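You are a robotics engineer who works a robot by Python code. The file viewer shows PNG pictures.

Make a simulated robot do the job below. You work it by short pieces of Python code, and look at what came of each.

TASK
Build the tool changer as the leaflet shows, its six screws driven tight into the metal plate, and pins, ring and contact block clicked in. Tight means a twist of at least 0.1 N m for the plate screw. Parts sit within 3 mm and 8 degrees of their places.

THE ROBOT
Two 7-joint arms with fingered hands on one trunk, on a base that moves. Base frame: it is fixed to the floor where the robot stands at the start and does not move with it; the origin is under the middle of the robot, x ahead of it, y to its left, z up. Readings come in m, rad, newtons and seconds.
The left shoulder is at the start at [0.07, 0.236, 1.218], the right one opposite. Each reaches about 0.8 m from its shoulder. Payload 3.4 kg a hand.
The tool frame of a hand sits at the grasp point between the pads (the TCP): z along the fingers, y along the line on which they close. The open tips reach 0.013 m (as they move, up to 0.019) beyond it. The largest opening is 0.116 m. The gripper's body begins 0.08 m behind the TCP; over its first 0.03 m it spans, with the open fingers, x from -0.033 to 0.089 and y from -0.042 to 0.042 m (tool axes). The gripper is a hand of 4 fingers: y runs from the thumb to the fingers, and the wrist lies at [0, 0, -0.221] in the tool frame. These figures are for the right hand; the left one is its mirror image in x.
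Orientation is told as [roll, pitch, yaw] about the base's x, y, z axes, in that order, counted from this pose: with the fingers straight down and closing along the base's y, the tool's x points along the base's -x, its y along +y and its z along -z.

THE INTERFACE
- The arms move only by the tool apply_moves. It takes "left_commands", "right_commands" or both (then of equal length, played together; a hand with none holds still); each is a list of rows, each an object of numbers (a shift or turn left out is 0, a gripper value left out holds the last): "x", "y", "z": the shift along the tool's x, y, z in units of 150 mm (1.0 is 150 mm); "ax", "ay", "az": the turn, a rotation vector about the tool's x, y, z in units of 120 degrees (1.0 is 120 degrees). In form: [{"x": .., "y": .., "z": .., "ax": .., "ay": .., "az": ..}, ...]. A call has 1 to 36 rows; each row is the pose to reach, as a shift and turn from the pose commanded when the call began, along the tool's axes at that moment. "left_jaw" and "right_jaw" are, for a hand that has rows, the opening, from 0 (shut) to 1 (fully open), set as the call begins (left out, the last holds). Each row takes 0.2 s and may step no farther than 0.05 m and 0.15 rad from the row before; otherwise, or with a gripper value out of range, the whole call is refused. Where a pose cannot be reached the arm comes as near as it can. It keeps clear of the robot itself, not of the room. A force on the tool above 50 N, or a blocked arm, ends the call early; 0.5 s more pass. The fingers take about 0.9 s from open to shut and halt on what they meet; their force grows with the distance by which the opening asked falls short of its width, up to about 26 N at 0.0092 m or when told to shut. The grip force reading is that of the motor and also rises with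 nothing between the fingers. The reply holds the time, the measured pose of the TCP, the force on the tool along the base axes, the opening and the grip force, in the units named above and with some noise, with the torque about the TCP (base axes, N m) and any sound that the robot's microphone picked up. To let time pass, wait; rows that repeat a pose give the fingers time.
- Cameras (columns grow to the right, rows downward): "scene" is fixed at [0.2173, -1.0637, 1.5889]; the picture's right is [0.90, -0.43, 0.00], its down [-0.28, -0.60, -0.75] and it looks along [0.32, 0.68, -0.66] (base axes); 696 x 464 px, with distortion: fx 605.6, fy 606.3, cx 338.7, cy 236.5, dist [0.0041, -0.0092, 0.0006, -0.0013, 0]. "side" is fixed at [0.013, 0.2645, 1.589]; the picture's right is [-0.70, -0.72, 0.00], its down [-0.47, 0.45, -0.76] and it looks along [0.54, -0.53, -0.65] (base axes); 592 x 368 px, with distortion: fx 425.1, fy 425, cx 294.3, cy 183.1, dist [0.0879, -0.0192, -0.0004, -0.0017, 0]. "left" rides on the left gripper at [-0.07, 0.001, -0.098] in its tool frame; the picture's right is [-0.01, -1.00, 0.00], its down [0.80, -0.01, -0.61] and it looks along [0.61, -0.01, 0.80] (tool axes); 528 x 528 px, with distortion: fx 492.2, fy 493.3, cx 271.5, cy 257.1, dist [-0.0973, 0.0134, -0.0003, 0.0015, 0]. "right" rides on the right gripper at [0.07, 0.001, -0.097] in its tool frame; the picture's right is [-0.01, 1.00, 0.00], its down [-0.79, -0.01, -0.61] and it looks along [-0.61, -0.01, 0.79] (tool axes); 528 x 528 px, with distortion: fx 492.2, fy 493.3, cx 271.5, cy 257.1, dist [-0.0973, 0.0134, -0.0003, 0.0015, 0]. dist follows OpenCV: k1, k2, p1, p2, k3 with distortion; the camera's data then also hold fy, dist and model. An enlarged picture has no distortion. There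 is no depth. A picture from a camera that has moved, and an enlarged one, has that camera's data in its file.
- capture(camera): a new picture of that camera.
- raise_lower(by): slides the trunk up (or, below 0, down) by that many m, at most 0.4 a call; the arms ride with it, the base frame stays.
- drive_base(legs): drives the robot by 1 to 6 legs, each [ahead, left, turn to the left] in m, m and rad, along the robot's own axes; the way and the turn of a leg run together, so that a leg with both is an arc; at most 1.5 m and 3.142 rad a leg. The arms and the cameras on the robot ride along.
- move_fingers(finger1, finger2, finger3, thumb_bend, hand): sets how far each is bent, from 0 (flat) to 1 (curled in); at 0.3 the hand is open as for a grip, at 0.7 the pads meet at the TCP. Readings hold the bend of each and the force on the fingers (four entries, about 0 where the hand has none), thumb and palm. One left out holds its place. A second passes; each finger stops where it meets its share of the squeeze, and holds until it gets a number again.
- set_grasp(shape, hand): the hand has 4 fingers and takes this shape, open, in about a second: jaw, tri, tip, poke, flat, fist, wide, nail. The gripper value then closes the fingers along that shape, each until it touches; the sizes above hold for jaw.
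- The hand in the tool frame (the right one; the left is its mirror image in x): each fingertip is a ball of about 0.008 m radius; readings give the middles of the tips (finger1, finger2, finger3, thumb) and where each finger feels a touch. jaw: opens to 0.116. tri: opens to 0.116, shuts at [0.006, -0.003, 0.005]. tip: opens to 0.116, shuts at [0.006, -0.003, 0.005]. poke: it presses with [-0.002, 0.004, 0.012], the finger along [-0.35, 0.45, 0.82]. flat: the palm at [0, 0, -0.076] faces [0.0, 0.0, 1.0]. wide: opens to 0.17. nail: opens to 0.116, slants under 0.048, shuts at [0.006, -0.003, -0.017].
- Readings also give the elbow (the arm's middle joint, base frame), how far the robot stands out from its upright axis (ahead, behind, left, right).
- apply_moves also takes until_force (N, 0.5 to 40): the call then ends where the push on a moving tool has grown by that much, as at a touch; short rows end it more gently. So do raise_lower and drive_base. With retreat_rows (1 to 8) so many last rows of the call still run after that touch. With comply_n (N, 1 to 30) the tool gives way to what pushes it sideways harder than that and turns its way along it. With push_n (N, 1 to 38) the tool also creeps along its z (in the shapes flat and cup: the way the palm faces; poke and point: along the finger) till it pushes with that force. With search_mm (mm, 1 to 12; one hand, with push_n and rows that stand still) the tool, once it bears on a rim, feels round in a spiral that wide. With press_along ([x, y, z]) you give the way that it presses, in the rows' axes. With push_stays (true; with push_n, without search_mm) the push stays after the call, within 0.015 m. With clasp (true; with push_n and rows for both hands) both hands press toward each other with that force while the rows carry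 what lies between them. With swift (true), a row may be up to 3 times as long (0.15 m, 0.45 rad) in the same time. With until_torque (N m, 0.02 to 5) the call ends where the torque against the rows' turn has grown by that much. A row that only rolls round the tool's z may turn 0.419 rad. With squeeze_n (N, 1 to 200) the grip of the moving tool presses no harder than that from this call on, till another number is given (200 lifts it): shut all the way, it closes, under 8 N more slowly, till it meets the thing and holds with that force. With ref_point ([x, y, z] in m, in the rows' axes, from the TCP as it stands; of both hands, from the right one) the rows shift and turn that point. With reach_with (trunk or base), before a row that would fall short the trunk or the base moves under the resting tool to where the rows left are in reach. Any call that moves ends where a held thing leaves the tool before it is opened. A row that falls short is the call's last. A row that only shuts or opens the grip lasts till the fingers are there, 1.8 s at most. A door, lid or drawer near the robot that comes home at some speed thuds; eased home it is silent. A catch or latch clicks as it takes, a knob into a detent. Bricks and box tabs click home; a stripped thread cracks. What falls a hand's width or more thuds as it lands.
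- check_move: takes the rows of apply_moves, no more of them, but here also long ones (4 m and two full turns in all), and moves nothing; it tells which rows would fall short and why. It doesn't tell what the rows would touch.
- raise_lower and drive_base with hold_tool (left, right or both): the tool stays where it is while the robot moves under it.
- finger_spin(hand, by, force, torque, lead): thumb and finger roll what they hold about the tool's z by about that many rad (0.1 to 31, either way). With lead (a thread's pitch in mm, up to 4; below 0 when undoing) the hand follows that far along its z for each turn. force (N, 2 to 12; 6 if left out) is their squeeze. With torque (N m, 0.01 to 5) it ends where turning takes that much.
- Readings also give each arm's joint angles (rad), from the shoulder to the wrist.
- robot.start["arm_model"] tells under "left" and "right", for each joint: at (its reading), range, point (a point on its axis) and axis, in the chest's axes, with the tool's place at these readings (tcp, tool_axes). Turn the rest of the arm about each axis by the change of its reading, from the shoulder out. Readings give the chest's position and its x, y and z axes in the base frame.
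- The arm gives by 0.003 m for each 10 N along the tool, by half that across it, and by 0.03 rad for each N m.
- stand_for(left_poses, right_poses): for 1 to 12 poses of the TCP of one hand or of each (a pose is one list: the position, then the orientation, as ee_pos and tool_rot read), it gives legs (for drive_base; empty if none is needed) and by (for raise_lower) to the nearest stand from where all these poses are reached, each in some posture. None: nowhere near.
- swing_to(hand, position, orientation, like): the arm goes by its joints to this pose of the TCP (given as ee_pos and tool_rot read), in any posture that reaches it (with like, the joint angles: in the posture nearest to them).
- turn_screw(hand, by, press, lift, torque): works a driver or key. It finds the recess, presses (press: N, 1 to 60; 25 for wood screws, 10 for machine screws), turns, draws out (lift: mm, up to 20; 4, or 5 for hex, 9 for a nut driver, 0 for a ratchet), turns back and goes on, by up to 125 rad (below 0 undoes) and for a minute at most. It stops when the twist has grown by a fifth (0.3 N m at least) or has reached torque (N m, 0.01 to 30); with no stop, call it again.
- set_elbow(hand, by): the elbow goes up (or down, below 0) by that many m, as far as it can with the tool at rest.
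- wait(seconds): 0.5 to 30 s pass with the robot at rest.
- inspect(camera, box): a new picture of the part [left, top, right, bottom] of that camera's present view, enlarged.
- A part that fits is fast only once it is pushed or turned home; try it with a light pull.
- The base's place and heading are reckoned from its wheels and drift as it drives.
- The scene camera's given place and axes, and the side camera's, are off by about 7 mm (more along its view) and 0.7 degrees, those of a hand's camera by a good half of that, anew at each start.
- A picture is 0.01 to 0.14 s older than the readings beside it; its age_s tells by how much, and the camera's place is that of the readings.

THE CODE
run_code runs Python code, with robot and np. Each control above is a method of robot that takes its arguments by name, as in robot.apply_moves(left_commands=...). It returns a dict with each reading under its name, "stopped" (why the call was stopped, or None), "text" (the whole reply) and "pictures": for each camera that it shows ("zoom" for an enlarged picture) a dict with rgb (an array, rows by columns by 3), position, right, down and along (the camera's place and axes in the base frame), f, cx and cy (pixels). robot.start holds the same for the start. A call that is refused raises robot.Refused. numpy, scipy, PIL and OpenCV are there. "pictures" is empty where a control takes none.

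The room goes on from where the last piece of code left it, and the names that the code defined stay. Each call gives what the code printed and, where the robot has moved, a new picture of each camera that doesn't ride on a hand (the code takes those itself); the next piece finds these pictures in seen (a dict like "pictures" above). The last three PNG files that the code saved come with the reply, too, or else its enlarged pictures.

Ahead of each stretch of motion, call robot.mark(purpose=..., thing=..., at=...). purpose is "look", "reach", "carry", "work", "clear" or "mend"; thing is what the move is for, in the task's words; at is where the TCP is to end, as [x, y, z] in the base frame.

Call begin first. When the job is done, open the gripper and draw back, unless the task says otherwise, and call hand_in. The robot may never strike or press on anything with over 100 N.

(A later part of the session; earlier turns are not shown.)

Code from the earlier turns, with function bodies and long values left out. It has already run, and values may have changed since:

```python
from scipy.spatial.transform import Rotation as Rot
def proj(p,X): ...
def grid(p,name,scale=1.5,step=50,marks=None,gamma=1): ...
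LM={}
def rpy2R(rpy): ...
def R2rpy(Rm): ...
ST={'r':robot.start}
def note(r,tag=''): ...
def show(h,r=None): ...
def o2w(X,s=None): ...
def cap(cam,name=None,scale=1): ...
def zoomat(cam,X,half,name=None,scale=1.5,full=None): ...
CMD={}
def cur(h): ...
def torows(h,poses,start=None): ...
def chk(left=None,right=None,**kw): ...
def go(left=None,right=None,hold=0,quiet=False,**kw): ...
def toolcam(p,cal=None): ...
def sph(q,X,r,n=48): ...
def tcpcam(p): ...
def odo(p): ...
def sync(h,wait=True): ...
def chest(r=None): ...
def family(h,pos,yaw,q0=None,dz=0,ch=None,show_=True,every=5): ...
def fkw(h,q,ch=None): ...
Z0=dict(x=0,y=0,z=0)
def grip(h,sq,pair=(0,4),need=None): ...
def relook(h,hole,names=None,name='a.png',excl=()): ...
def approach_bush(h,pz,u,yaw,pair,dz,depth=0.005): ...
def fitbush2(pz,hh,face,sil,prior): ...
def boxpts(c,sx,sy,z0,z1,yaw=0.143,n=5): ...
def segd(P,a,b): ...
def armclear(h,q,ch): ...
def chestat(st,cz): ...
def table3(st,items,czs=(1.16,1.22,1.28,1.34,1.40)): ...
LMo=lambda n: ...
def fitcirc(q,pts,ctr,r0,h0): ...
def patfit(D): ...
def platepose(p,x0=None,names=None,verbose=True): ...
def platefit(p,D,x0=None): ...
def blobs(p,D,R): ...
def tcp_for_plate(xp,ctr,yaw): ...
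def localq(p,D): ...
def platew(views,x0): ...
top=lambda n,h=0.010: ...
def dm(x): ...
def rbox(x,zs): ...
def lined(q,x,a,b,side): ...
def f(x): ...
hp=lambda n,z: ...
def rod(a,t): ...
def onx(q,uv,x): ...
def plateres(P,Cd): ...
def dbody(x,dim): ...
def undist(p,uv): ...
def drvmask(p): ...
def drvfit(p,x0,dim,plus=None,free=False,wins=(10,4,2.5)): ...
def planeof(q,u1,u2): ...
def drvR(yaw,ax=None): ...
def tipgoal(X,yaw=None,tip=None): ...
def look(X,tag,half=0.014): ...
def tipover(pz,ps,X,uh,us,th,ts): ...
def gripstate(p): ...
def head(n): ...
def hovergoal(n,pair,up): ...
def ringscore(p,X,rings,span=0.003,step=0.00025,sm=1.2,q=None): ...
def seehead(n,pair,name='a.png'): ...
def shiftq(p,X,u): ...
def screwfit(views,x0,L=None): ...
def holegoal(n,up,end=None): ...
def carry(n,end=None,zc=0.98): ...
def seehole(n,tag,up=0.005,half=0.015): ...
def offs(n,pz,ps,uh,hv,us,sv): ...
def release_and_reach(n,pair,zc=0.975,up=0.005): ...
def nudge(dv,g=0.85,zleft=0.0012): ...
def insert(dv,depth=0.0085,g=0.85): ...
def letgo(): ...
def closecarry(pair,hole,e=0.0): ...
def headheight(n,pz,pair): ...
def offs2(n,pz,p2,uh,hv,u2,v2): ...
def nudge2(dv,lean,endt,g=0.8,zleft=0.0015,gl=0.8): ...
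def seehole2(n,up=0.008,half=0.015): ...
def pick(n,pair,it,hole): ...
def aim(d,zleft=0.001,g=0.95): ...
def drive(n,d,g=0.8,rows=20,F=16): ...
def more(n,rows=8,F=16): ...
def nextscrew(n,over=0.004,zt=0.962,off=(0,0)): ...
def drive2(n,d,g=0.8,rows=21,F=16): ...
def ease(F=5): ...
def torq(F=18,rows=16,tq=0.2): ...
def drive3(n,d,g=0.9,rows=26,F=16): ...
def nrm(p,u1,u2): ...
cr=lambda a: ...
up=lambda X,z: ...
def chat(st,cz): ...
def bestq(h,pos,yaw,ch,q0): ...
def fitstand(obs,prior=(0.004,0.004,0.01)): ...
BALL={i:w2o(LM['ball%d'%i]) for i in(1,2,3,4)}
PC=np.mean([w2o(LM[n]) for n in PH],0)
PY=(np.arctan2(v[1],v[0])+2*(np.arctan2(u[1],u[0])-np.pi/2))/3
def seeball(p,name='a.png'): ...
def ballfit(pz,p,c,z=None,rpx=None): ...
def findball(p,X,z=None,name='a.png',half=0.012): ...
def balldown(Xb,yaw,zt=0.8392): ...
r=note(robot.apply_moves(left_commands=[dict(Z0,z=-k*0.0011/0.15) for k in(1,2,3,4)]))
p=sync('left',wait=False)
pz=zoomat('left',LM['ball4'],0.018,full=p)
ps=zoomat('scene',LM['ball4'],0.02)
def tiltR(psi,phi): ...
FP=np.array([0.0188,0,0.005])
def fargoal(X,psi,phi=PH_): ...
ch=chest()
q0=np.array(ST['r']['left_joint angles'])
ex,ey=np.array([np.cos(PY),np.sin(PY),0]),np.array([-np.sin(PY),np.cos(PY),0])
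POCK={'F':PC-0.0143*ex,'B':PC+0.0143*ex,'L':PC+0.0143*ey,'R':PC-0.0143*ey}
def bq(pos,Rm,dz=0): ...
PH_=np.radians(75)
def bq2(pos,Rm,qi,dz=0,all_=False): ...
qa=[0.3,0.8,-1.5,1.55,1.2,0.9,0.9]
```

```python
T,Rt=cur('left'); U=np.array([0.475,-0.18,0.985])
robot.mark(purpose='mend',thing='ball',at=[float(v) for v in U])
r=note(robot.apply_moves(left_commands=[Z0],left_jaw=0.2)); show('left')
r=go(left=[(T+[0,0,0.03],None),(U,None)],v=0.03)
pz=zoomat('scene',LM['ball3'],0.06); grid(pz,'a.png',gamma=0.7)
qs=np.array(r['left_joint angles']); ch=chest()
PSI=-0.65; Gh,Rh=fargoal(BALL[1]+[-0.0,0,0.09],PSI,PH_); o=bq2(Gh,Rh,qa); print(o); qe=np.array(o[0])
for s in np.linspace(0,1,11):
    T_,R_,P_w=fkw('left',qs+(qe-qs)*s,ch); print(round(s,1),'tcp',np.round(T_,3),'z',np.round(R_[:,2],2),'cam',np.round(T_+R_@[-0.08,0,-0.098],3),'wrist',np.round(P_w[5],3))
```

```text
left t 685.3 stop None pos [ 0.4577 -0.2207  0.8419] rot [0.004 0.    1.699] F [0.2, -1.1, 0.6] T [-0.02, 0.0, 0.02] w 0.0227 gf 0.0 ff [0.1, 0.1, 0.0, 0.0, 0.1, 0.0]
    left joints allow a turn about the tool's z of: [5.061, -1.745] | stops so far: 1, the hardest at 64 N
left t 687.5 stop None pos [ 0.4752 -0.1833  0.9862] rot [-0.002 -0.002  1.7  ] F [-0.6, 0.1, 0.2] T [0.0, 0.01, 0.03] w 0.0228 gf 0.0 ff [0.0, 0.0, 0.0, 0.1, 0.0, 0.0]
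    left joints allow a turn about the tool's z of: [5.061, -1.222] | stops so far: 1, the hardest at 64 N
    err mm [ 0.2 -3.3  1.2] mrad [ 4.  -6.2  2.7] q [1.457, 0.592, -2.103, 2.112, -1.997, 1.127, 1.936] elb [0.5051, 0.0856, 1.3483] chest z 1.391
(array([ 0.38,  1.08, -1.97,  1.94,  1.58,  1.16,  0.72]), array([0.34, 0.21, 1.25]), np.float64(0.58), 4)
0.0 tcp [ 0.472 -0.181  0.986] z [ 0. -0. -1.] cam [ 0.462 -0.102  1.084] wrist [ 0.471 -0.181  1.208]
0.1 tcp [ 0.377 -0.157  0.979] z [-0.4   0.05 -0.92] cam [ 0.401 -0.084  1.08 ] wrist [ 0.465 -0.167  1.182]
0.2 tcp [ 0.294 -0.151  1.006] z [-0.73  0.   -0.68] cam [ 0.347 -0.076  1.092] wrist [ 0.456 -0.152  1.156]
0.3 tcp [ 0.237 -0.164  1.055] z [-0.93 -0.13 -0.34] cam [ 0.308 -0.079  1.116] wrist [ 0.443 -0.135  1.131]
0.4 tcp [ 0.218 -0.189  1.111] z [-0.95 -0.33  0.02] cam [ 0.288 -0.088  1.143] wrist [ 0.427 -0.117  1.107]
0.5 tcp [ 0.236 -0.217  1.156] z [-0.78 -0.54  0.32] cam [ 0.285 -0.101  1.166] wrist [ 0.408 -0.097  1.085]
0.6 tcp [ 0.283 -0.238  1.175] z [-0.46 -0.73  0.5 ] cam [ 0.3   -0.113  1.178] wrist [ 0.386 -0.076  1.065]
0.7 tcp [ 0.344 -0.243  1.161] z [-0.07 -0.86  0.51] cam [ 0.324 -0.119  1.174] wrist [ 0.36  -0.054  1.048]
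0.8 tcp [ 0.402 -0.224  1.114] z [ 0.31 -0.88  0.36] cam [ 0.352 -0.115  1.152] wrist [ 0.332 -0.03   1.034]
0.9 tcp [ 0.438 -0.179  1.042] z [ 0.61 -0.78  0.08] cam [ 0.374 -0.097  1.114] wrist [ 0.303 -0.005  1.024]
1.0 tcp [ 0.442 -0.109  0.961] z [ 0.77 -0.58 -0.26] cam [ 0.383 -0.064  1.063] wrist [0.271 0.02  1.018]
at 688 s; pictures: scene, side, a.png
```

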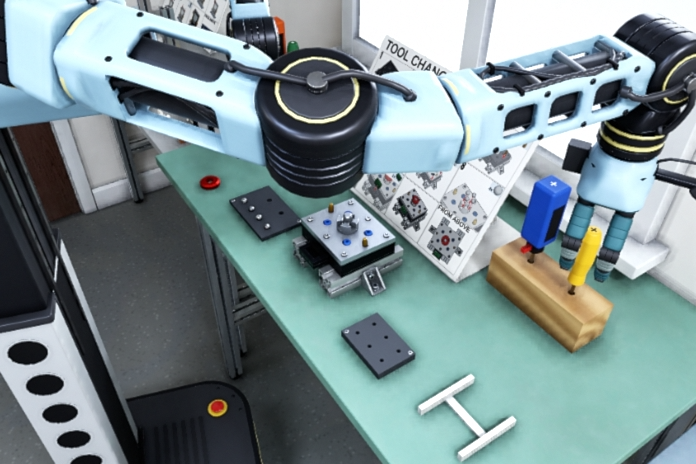

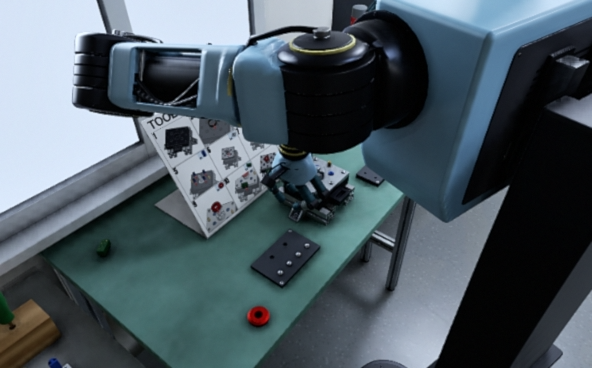

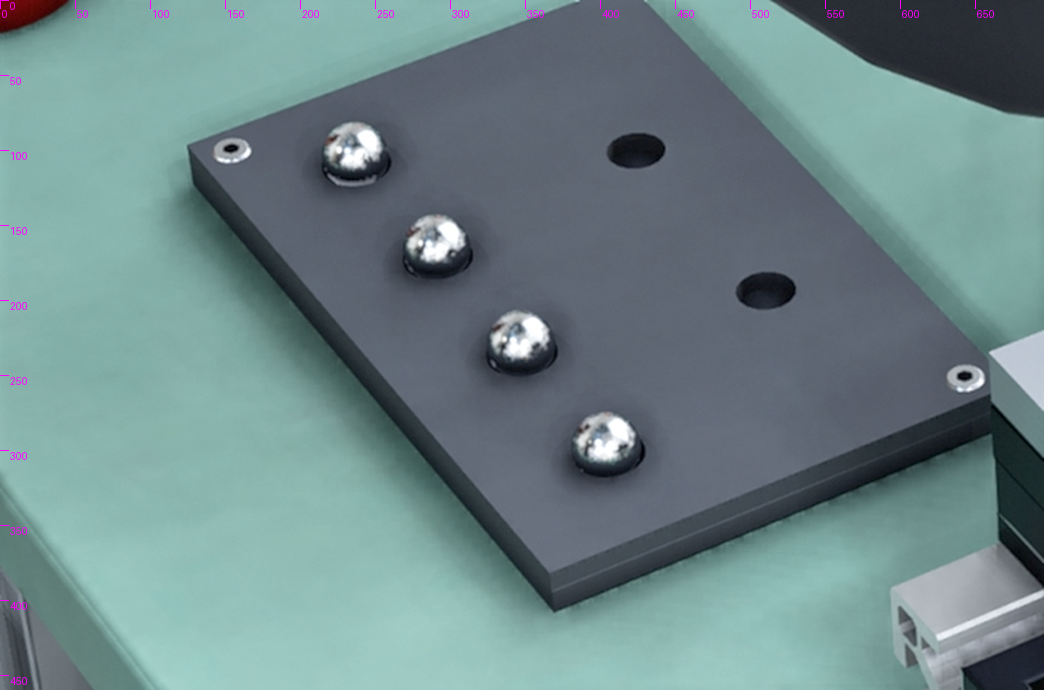

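```python
Gh,Rh=fargoal(BALL[1]+[0,0,0.075],PSI,PH_); o=bq2(Gh,Rh,qa); qe=np.array(o[0]); print(o)
for qm in ([1.0,0.85,-1.95,1.85,-0.3,0.3,1.4],[0.95,0.9,-1.9,1.75,-0.4,0.25,1.45]):
    qm=np.array(qm); print(qm)
    for a,b in((qs,qm),(qm,qe)):
        for s in np.linspace(0,1,6):
            T_,R_,P_w=fkw('left',a+(b-a)*s,ch); print('  ',round(s,1),'tcp',np.round(T_,3),'z',np.round(R_[:,2],2),'cam',np.round(T_+R_@[-0.08,0,-0.098],3),'wrist',np.round(P_w[5],3))
```

```text
(array([ 0.33,  1.05, -1.92,  1.87,  1.56,  1.15,  0.74]), array([0.33, 0.21, 1.24]), np.float64(0.64), 4)
[ 1.    0.85 -1.95  1.85 -0.3   0.3   1.4 ]
   0.0 tcp [ 0.472 -0.181  0.986] z [ 0. -0. -1.] cam [ 0.462 -0.102  1.084] wrist [ 0.471 -0.181  1.208]
   0.2 tcp [ 0.406 -0.198  0.98 ] z [-0.34 -0.13 -0.93] cam [ 0.415 -0.109  1.069] wrist [ 0.481 -0.168  1.186]
   0.4 tcp [ 0.368 -0.23   0.994] z [-0.54 -0.35 -0.76] cam [ 0.38  -0.127  1.067] wrist [ 0.488 -0.152  1.163]
   0.6 tcp [ 0.369 -0.264  1.01 ] z [-0.56 -0.59 -0.58] cam [ 0.363 -0.153  1.07 ] wrist [ 0.493 -0.132  1.138]
   0.8 tcp [ 0.402 -0.284  1.011] z [-0.41 -0.79 -0.46] cam [ 0.37  -0.177  1.071] wrist [ 0.494 -0.109  1.112]
   1.0 tcp [ 0.451 -0.278  0.989] z [-0.18 -0.88 -0.44] cam [ 0.393 -0.19   1.06 ] wrist [ 0.491 -0.083  1.087]
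   0.0 tcp [ 0.451 -0.278  0.989] z [-0.18 -0.88 -0.44] cam [ 0.393 -0.19   1.06 ] wrist [ 0.491 -0.083  1.087]
   0.2 tcp [ 0.403 -0.272  1.003] z [-0.23 -0.94 -0.25] cam [ 0.365 -0.179  1.08 ] wrist [ 0.453 -0.063  1.058]
   0.4 tcp [ 0.391 -0.263  1.022] z [-0.09 -0.99 -0.05] cam [ 0.36  -0.165  1.096] wrist [ 0.411 -0.042  1.034]
   0.6 tcp [ 0.41  -0.238  1.024] z [ 0.2  -0.98  0.03] cam [ 0.37  -0.144  1.098] wrist [ 0.366 -0.021  1.017]
   0.8 tcp [ 0.436 -0.188  0.996] z [ 0.53 -0.85 -0.04] cam [ 0.383 -0.11   1.081] wrist [0.32  0.    1.006]
   1.0 tcp [ 0.443 -0.107  0.945] z [ 0.77 -0.58 -0.26] cam [ 0.383 -0.063  1.048] wrist [0.272 0.022 1.003]
[ 0.95  0.9  -1.9   1.75 -0.4   0.25  1.45]
   0.0 tcp [ 0.472 -0.181  0.986] z [ 0. -0. -1.] cam [ 0.462 -0.102  1.084] wrist [ 0.471 -0.181  1.208]
   0.2 tcp [ 0.417 -0.199  0.976] z [-0.32 -0.15 -0.94] cam [ 0.422 -0.109  1.065] wrist [ 0.487 -0.166  1.183]
   0.4 tcp [ 0.393 -0.229  0.982] z [-0.49 -0.38 -0.79] cam [ 0.394 -0.126  1.056] wrist [ 0.5   -0.145  1.157]
   0.6 tcp [ 0.406 -0.256  0.989] z [-0.47 -0.62 -0.63] cam [ 0.387 -0.148  1.052] wrist [ 0.509 -0.118  1.128]
   0.8 tcp [ 0.449 -0.262  0.98 ] z [-0.29 -0.79 -0.54] cam [ 0.401 -0.164  1.043] wrist [ 0.513 -0.087  1.099]
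   1.0 tcp [ 0.505 -0.235  0.949] z [-0.03 -0.84 -0.55] cam [ 0.431 -0.163  1.023] wrist [ 0.512 -0.05   1.07 ]
   0.0 tcp [ 0.505 -0.235  0.949] z [-0.03 -0.84 -0.55] cam [ 0.431 -0.163  1.023] wrist [ 0.512 -0.05   1.07 ]
   0.2 tcp [ 0.436 -0.239  0.962] z [-0.14 -0.92 -0.37] cam [ 0.387 -0.159  1.046] wrist [ 0.467 -0.036  1.043]
   0.4 tcp [ 0.407 -0.24   0.989] z [-0.06 -0.99 -0.15] cam [ 0.37  -0.151  1.071] wrist [ 0.42  -0.021  1.023]
   0.6 tcp [ 0.415 -0.224  1.004] z [ 0.2  -0.98 -0.02] cam [ 0.374 -0.134  1.083] wrist [ 0.371 -0.007  1.009]
   0.8 tcp [ 0.437 -0.181  0.989] z [ 0.52 -0.85 -0.06] cam [ 0.383 -0.105  1.074] wrist [0.321 0.008 1.002]
   1.0 tcp [ 0.443 -0.107  0.945] z [ 0.77 -0.58 -0.26] cam [ 0.383 -0.063  1.048] wrist [0.272 0.022 1.003]
at 688 s; pictures: none, as the robot has not moved
```

```python
qm=np.array([1.0,0.85,-1.95,1.85,-0.3,0.3,1.4]); Tm,Rm_,_=fkw('left',qm,ch)
robot.mark(purpose='reach',thing='ball',at=[float(v) for v in Gh])
r=note(robot.swing_to(hand='left',position=[float(v) for v in Tm],orientation=[float(v) for v in R2rpy(Rm_)],like=[float(v) for v in qm])); CMD['left']=None; show('left'); print(r['left_joint angles'])
r=note(robot.swing_to(hand='left',position=[float(v) for v in Gh],orientation=[float(v) for v in R2rpy(Rh)],like=[float(v) for v in qe])); show('left'); print(r['left_joint angles'],r['chest position'])
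r=note(robot.set_grasp(shape='tip',hand='left'))
p=sync('left'); grid(p,'a.png',gamma=0.8,marks=[proj(odo(p),BALL[i])[0] for i in BALL])
```

```text
left t 689.7 stop None pos [ 0.4516 -0.2776  0.9898] rot [ 1.084 -0.35   3.113] F [-0.8, 0.4, -0.5] T [-0.03, 0.02, 0.0] w 0.0231 gf 0.0 ff [0.0, 0.0, 0.0, 0.1, 0.0, 0.0]
    stops so far: 1, the hardest at 64 N
[0.997, 0.855, -1.948, 1.852, -0.3, 0.307, 1.396]
left t 692.7 stop None pos [ 0.4427 -0.1091  0.9445] rot [ 0.001 -1.309 -0.652] F [0.7, -0.4, -0.5] T [-0.02, 0.0, 0.04] w 0.0231 gf 0.1 ff [0.0, 0.0, 0.0, 0.0, 0.0, 0.0]
    stops so far: 1, the hardest at 64 N
[0.265, 1.063, -1.841, 1.869, 1.525, 1.115, 0.75] [0.1471, -0.2288, 1.39]
left TCPcam [ 0.4421 -0.1092  0.9453] [-0.0007 -1.3096 -0.6524] reading [ 0.4425 -0.1092  0.9444] F [0.2, -1.0, -0.4]
at 694 s; pictures: scene, side, a.png
```

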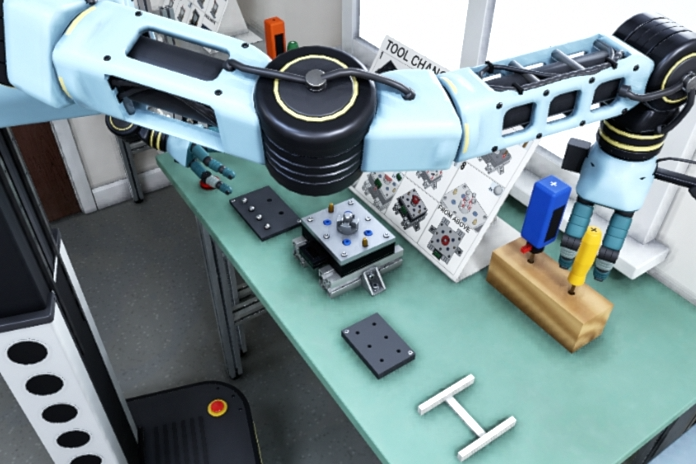

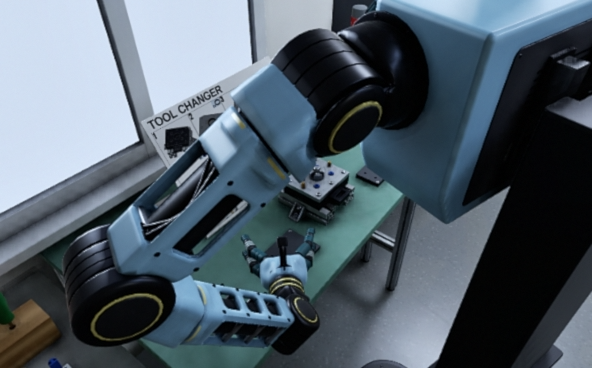

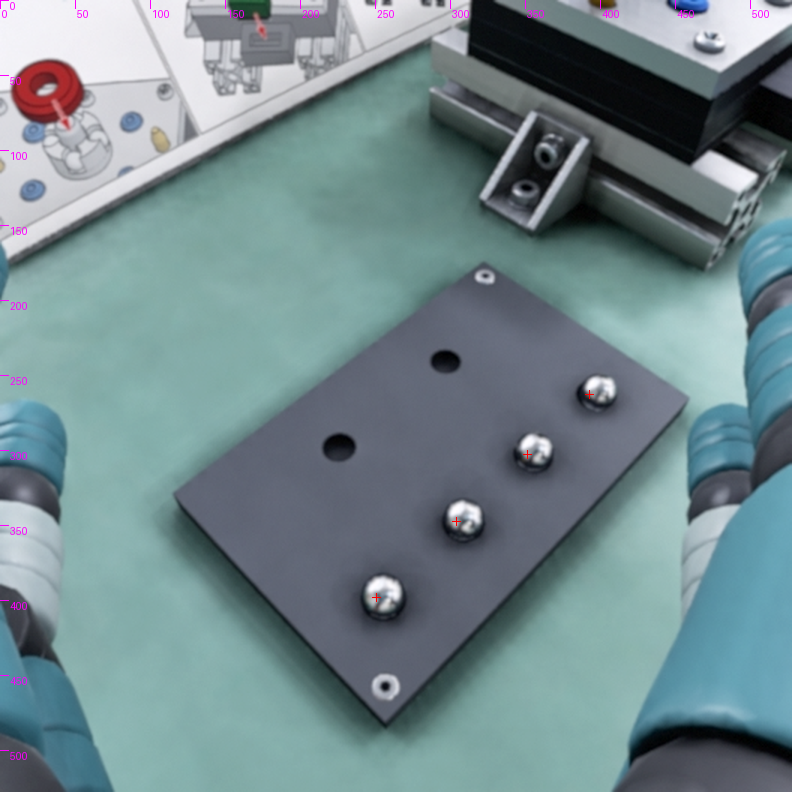

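```python
Xb,pz=findball(p,BALL[1],half=0.016)
G,Rm=fargoal(Xb+[0,0,0.020],PSI,PH_)
r=chk(left=[(fargoal(Xb+[0,0,0.004],PSI,PH_))])
robot.mark(purpose='reach',thing='ball',at=[float(v) for v in G])
r=go(left=[(G,Rm)],n=6,left_jaw=0.16,squeeze_n=2)
p=sync('left'); Xb,pz=findball(p,Xb,half=0.016); q=toolcam(p); FT=np.array(ST['r']['left_fingertips']); print(FT)
grid(p,'b.png',gamma=0.7,marks=np.concatenate([sph(q,t,0.008,8) for t in FT]))
ps=zoomat('scene',o2w(Xb+[-0.06,0.05,0.03]),0.09); grid(ps,'c.png',gamma=0.7)
```

```text
ball [ 0.4421 -0.1097  0.8506] in tool [91.3 -0.4 24.7]
4 rows: every row is in reach
left fingertips at the last pose, as now bent (base frame): [[0.49, -0.062, 0.891], [0.483, -0.056, 0.854], [0.402, -0.162, 0.854], [0.411, -0.167, 0.891]]
left t 695.9 stop None pos [ 0.4429 -0.1105  0.8908] rot [-0.01  -1.304 -0.634] F [0.0, 0.3, 0.5] T [-0.05, 0.02, 0.02] w 0.019 gf 0.1 ff [0.0, 0.1, 0.0, 0.0, 0.0, 0.1]
    left joints allow a turn about the tool's z of: [3.84, -2.094] | stops so far: 1, the hardest at 64 N
    err mm [ 0.8 -0.8  0.7] mrad [0.9 5.6 6.3] q [0.241, 0.892, -1.85, 1.593, 1.511, 1.157, 0.867] elb [0.324, 0.1803, 1.2018] chest z 1.3912
left TCPcam [ 0.4435 -0.1098  0.8884] [-0.015  -1.3038 -0.6304] reading [ 0.4429 -0.1104  0.8909] F [-0.7, 0.0, -0.3]
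ball [ 0.4425 -0.1085  0.8506] in tool [36.9  0.6  8.5]
[[-0.0195  0.0178  0.0052]
 [ 0.0191  0.0169  0.0055]
 [ 0.0183 -0.0174  0.0051]
 [-0.0186 -0.0181  0.0058]]
at 696 s; pictures: scene, side, a.png, b.png, c.png
```

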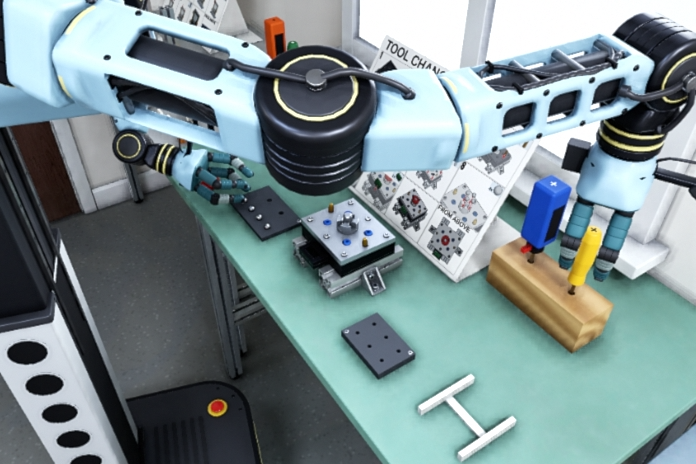

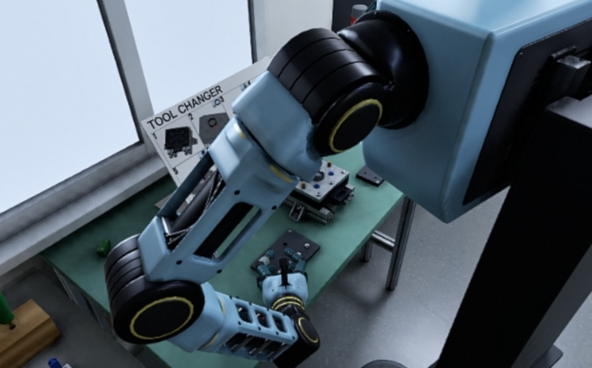

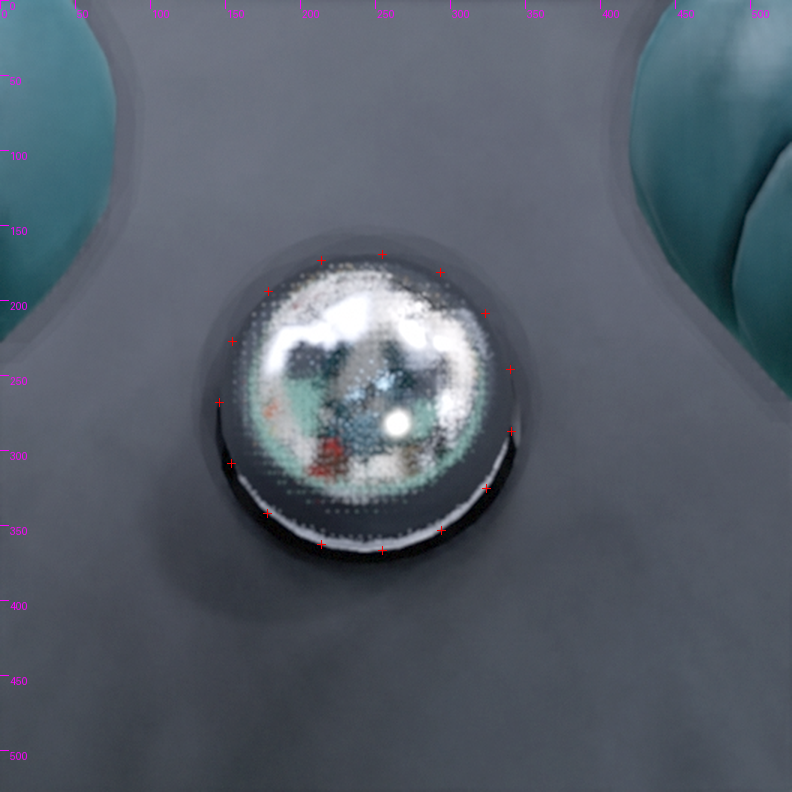

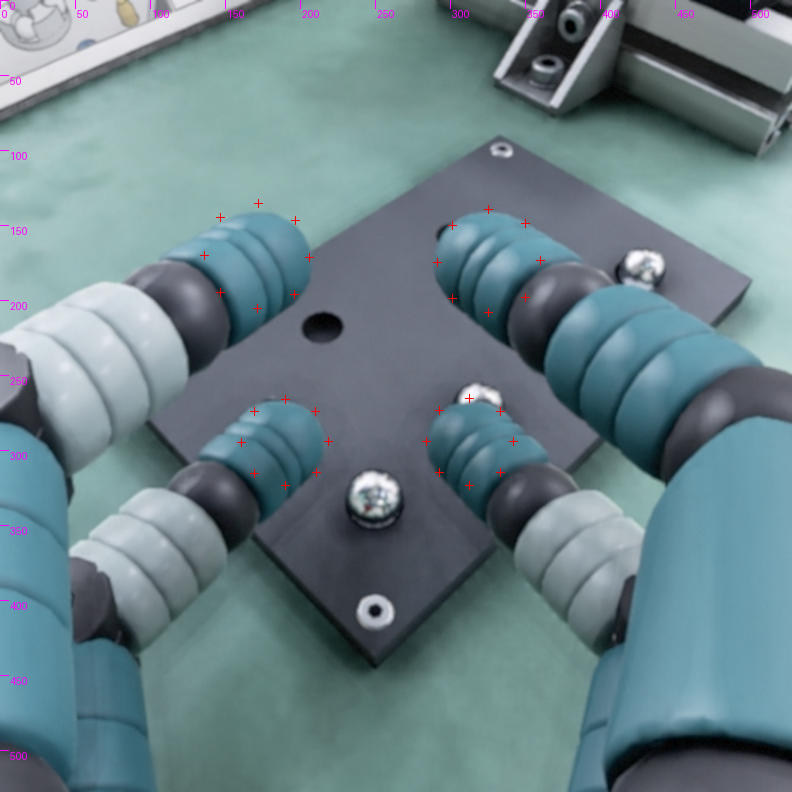

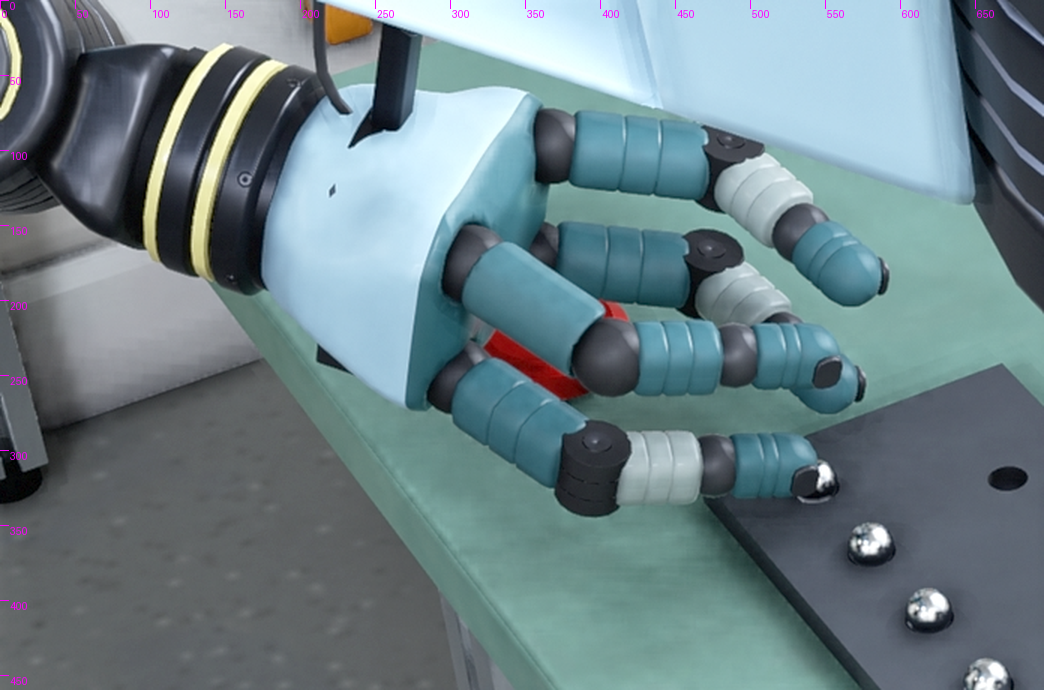

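```python
Tr,Rr=cur('right'); pa=zoomat('scene',o2w(Tr+Rr@[-0.02,0,-0.12]),0.07)
mk=[proj(odo(pa),Tr+Rr@[x_,0,z_])[0] for x_ in(-0.03,-0.04,-0.05,-0.06,-0.07) for z_ in(-0.10,-0.12,-0.14,-0.16)]
grid(pa,'a.png',gamma=0.6,marks=mk)
T,Rt=CMD['left']; pb=zoomat('right',o2w(T+Rt@[0.04,0,-0.12]),0.08); grid(pb,'b.png',gamma=0.6)
```

```text
at 696 s; pictures: a.png, b.png
```

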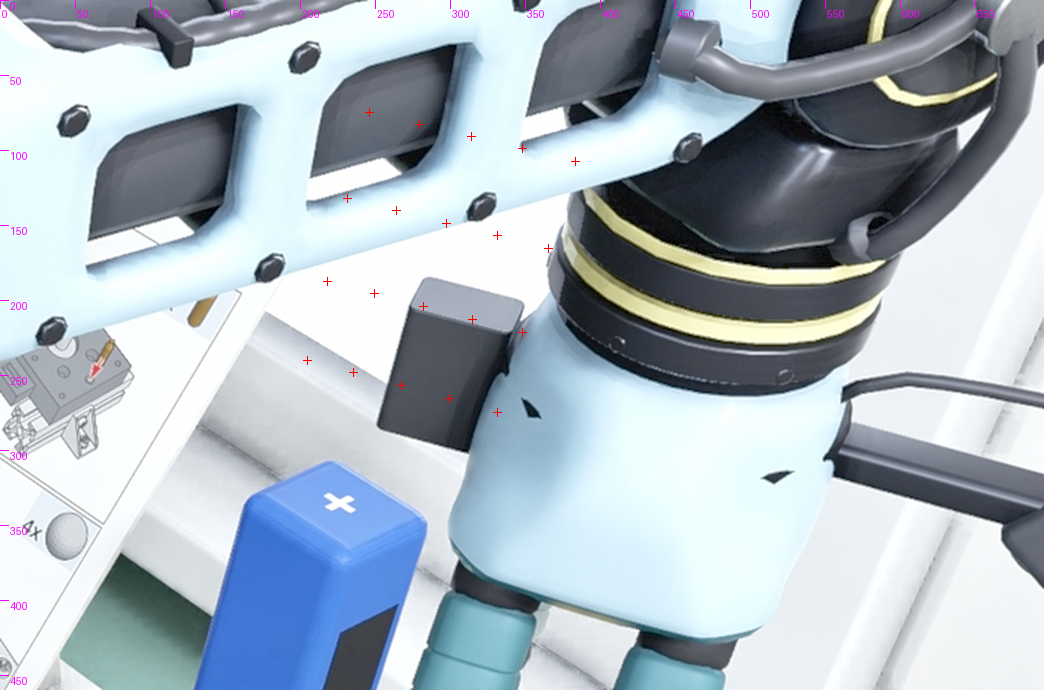

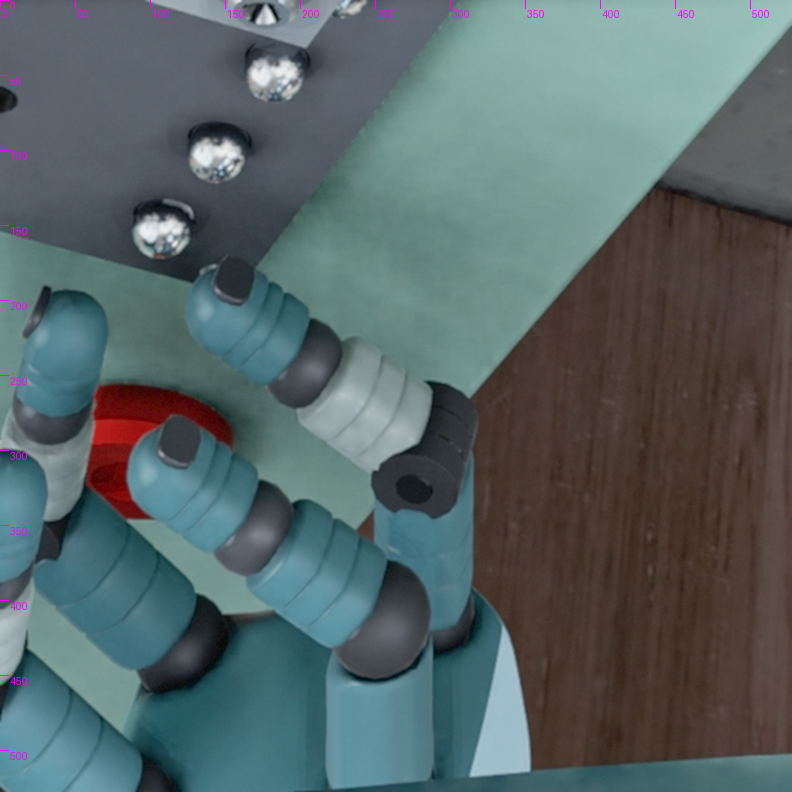

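```python
FP=np.array([0.0187,0,0.0053])
def ballrel(p,Xb):
    T,Rt=tcpcam(p); v=Xb-(T+Rt@FP); fw=np.r_[Rt[:2,2],0]; fw/=np.linalg.norm(fw); lf=np.cross([0,0,1],fw)
    print('ball from the pair: ahead %.2f left %.2f up %.2f'%(v@fw*1e3,v@lf*1e3,v[2]*1e3)); return v,fw,lf
def touchdown(Xb,zt=0.8545,adj=0.0):
    T,Rt=CMD['left']; fw=np.r_[Rt[:2,2],0]; fw/=np.linalg.norm(fw); Rn=tiltR(np.arctan2(fw[1],fw[0]),PH_)
    G=np.r_[Xb[:2],zt]+adj*fw-Rn@FP; robot.mark(purpose='reach',thing='ball',at=[float(v) for v in G])
    dz=T[2]-G[2]; PS=[(G+(T-G)*[0.3,0.3,0.7],Rn),(G+[0,0,dz*0.42],Rn),(G+[0,0,0.0035],Rn),(G+[0,0,0.0015],Rn),(G,Rn),(G-[0,0,0.0015],Rn)]
    r=note(robot.apply_moves(left_commands=torows('left',PS),until_force=2)); CMD['left']=None; show('left'); print(r.get('left_touch'))
    return sync('left',wait=False)
ballrel(p,Xb); p=touchdown(Xb,adj=0.0005)
T,Rt=CMD['left']; zb=(T+Rt@FP)[2]-0.0055
Xb2,pz=findball(p,np.r_[Xb[:2],zb],half=0.018); ballrel(p,Xb2)
ps=zoomat('scene',o2w(Xb+[-0.01,0.01,0.005]),0.035); grid(ps,'b.png',gamma=0.7)
```

```text
ball from the pair: ahead -1.74 left 0.54 up -18.35
left t 698.5 stop stopped in row 6 (left hand): the force on the tool changed by as much as was asked; the commanded pose now lies on the row's line, as far along as the tool got pos [ 0.4431 -0.1073  0.8745] rot [-0.004 -1.316 -0.642] F [0.1, 0.4, 1.0] T [-0.03, -0.02, 0.01] w 0.0171 gf 0.1 ff [0.1, 1.2, 1.1, 0.0, 0.0, 0.1]
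    left joints allow a turn about the tool's z of: [3.84, -2.094] | stops so far: 1, the hardest at 64 N | stopped in row 6 (left hand): the force on the tool changed by as much as was asked; the commanded pose now lies on the row's line, as far along as the tool got
[None, [0.0256, 0.018, 0.0084], [0.025, -0.0173, 0.0075], None]
left TCPcam [ 0.4404 -0.1088  0.8745] [-0.0022 -1.3133 -0.6458] reading [ 0.4431 -0.1073  0.8745] F [0.1, 0.4, 1.0]
ball [ 0.4409 -0.1097  0.8495] in tool [23.9 -0.5  7.3]
ball from the pair: ahead 0.58 left -0.48 up -5.50
at 699 s; pictures: scene, side, a.png, b.png
```

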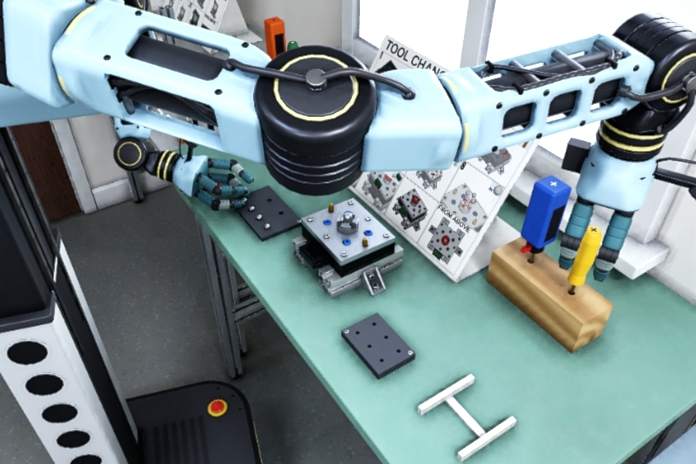

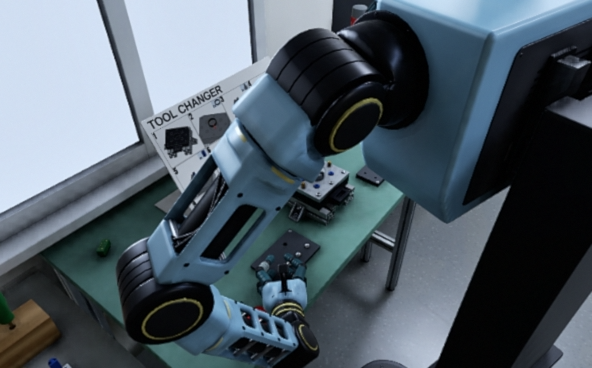

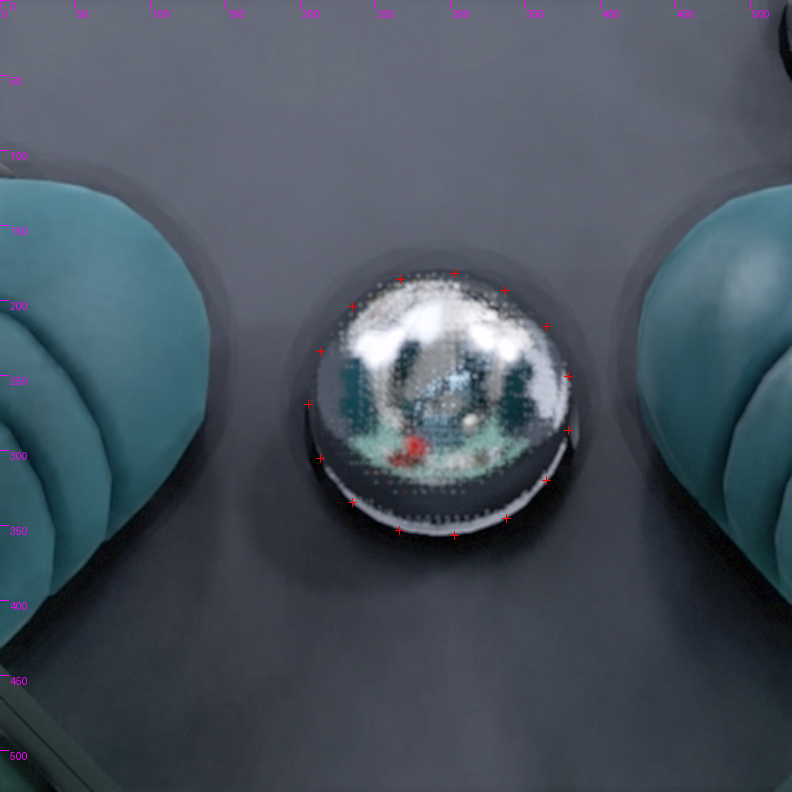

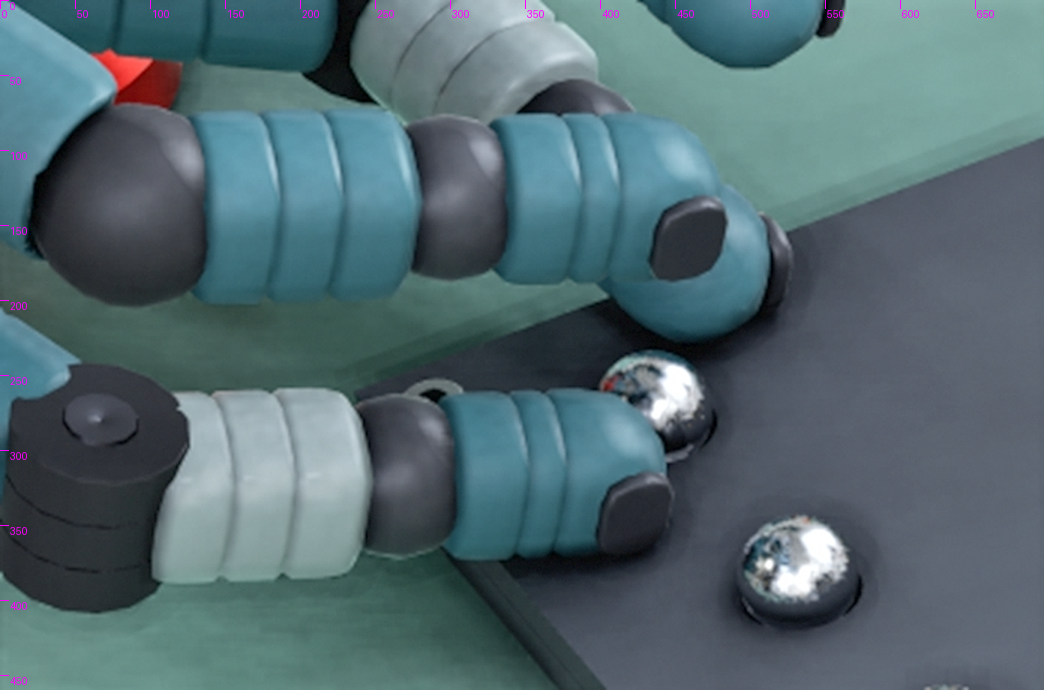

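```python
DOWN=lambda: [float(v) for v in cur('left')[1].T@np.array([0,0,-1.0])]
T,Rt=CMD['left']; robot.mark(purpose='work',thing='ball',at=[float(v) for v in T])
r=note(robot.apply_moves(left_commands=[Z0]*3,left_jaw=0.0,squeeze_n=2.5)); show('left'); print(r['left_fingertips'],r.get('left_touch'))
r=go(left=[(T-[0,0,0.004],None)],n=3,quiet=True); CMD['left']=(T-[0,0,0.004],Rt); show('left'); print(r['left_fingertips'],r.get('left_touch'))
p=cap('left'); pz=zoomat('left',o2w(Xb2),0.018,full=p); grid(pz,'a.png',gamma=0.65)
ps=zoomat('scene',o2w(Xb+[-0.01,0.01,0.005]),0.035); grid(ps,'b.png',gamma=0.7)
```

```text
left t 699.7 stop None pos [ 0.4431 -0.1074  0.8746] rot [-0.006 -1.316 -0.64 ] F [-0.5, -0.2, 1.2] T [0.0, 0.01, -0.01] w 0.0013 gf 2.6 ff [0.0, 3.1, 3.6, 0.1, 0.0, 0.0]
    left joints allow a turn about the tool's z of: [3.84, -2.094] | stops so far: 1, the hardest at 64 N
[[-0.0184, 0.0067, 0.0047], [0.0188, 0.0126, 0.0052], [0.0192, -0.0109, 0.005], [-0.0191, -0.0073, 0.0042]] [None, [0.0223, 0.0064, 0.0064], [0.0226, -0.0057, 0.0063], None]
left t 700.5 stop None pos [ 0.4429 -0.1075  0.8743] rot [-0.004 -1.319 -0.642] F [0.2, 0.7, 12.8] T [0.02, -0.06, -0.02] w 0.0016 gf 2.4 ff [0.0, 7.4, 9.2, 0.1, 0.1, 0.0]
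    left joints allow a turn about the tool's z of: [3.84, -2.094] | stops so far: 1, the hardest at 64 N
[[-0.0184, 0.0067, 0.0047], [0.0188, 0.0126, 0.0052], [0.0192, -0.0109, 0.005], [-0.0191, -0.0073, 0.0042]] [None, [0.0227, 0.0106, 0.0101], [0.0224, -0.0088, 0.011], None]
at 701 s; pictures: scene, side, a.png, b.png
```

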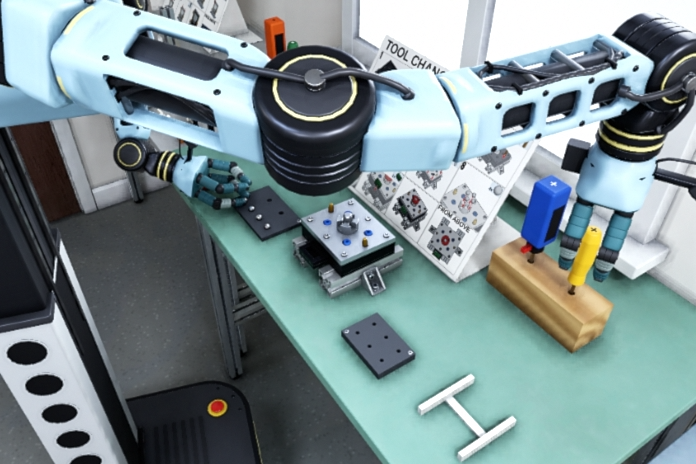

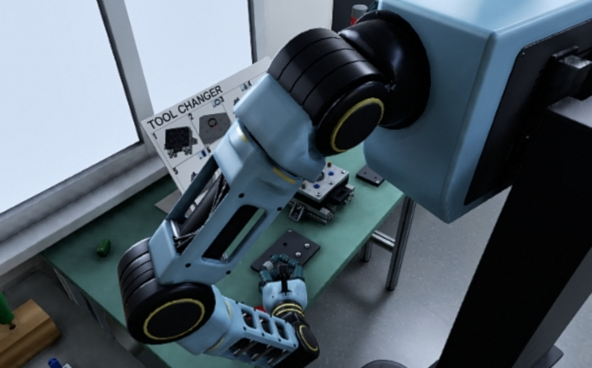

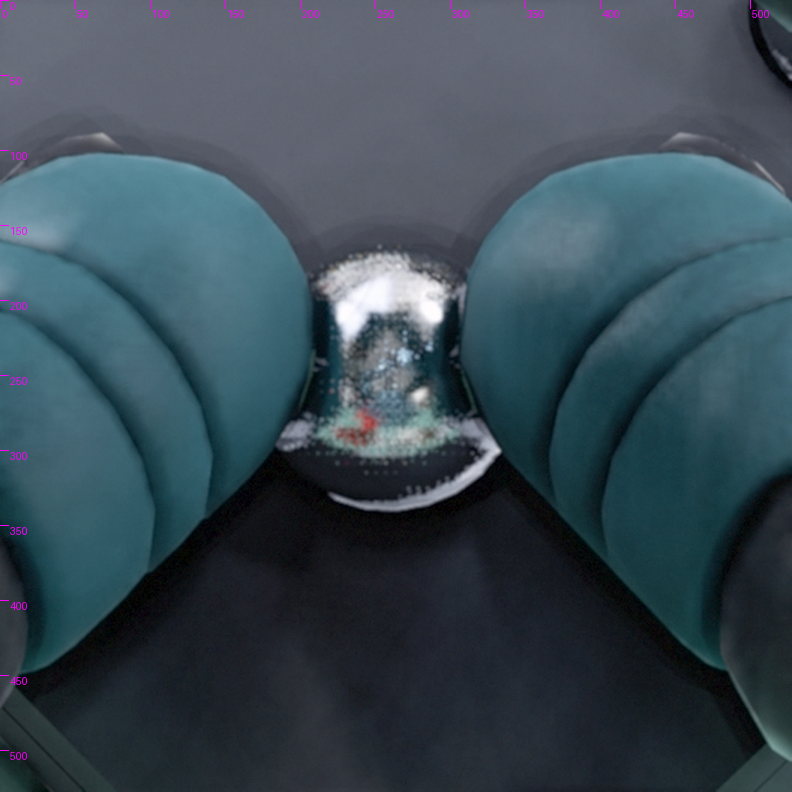

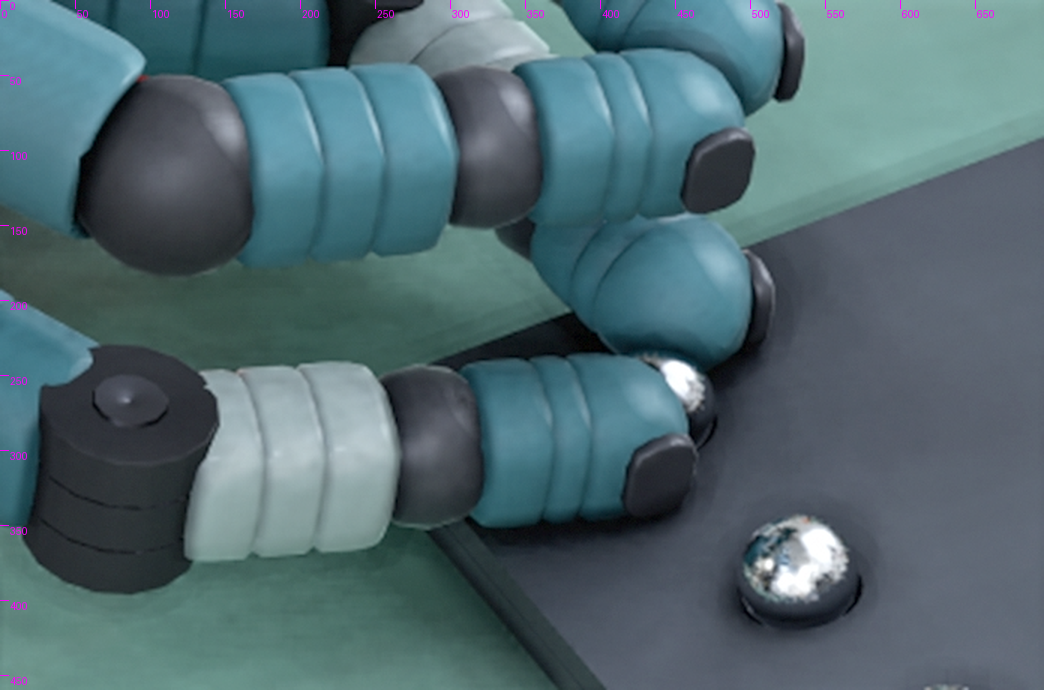

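```python
robot.mark(purpose='carry',thing='ball',at=[float(v) for v in T+[0,0,0.003]])
r=go(left=[(T+[0,0,0.003],None)],n=3,quiet=True); show('left'); print(r['left_fingertips'],r.get('left_touch'))
p=sync('left'); print(ST['r']['left_finger forces'],ST['r']['left_fingertips'],ST['r'].get('left_touch'))
T,Rt=CMD['left']; Xh,pz=findball(p,T+Rt@FP-[0,0,0.0045],half=0.018); ballrel(p,Xh)
ps=zoomat('scene',o2w(Xb+[-0.01,0.01,0.005]),0.035); grid(ps,'b.png',gamma=0.7)
```

```text
left t 701.5 stop None pos [ 0.4422 -0.1079  0.8776] rot [-0.005 -1.312 -0.642] F [0.3, -0.9, 1.7] T [0.01, 0.03, 0.0] w 0.0011 gf 2.3 ff [0.1, 1.8, 1.9, 0.0, 0.1, 0.1]
    left joints allow a turn about the tool's z of: [3.84, -2.094] | stops so far: 1, the hardest at 64 N
[[-0.0184, 0.0067, 0.0047], [0.0191, 0.01, 0.0032], [0.0188, -0.009, 0.005], [-0.0191, -0.0073, 0.0042]] [None, [0.0222, 0.0051, 0.0068], [0.0225, -0.0041, 0.0073], None]
left TCPcam [ 0.4412 -0.1071  0.8777] [-0.0041 -1.311  -0.6427] reading [ 0.4424 -0.108   0.8778] F [0.0, 0.6, 1.2]
[0.0, 1.8, 2.0, 0.0, 0.1, 0.0] [[-0.0184, 0.0067, 0.0047], [0.0189, 0.0084, 0.0041], [0.0188, -0.009, 0.005], [-0.0191, -0.0073, 0.0042]] [None, [0.0218, 0.0051, 0.0053], [0.0224, -0.0037, 0.007], None]
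ball [ 0.4407 -0.1064  0.8537] in tool [23.3  0.3  5.4]
ball from the pair: ahead -1.13 left 0.28 up -4.50
at 702 s; pictures: scene, side, a.png, b.png
```

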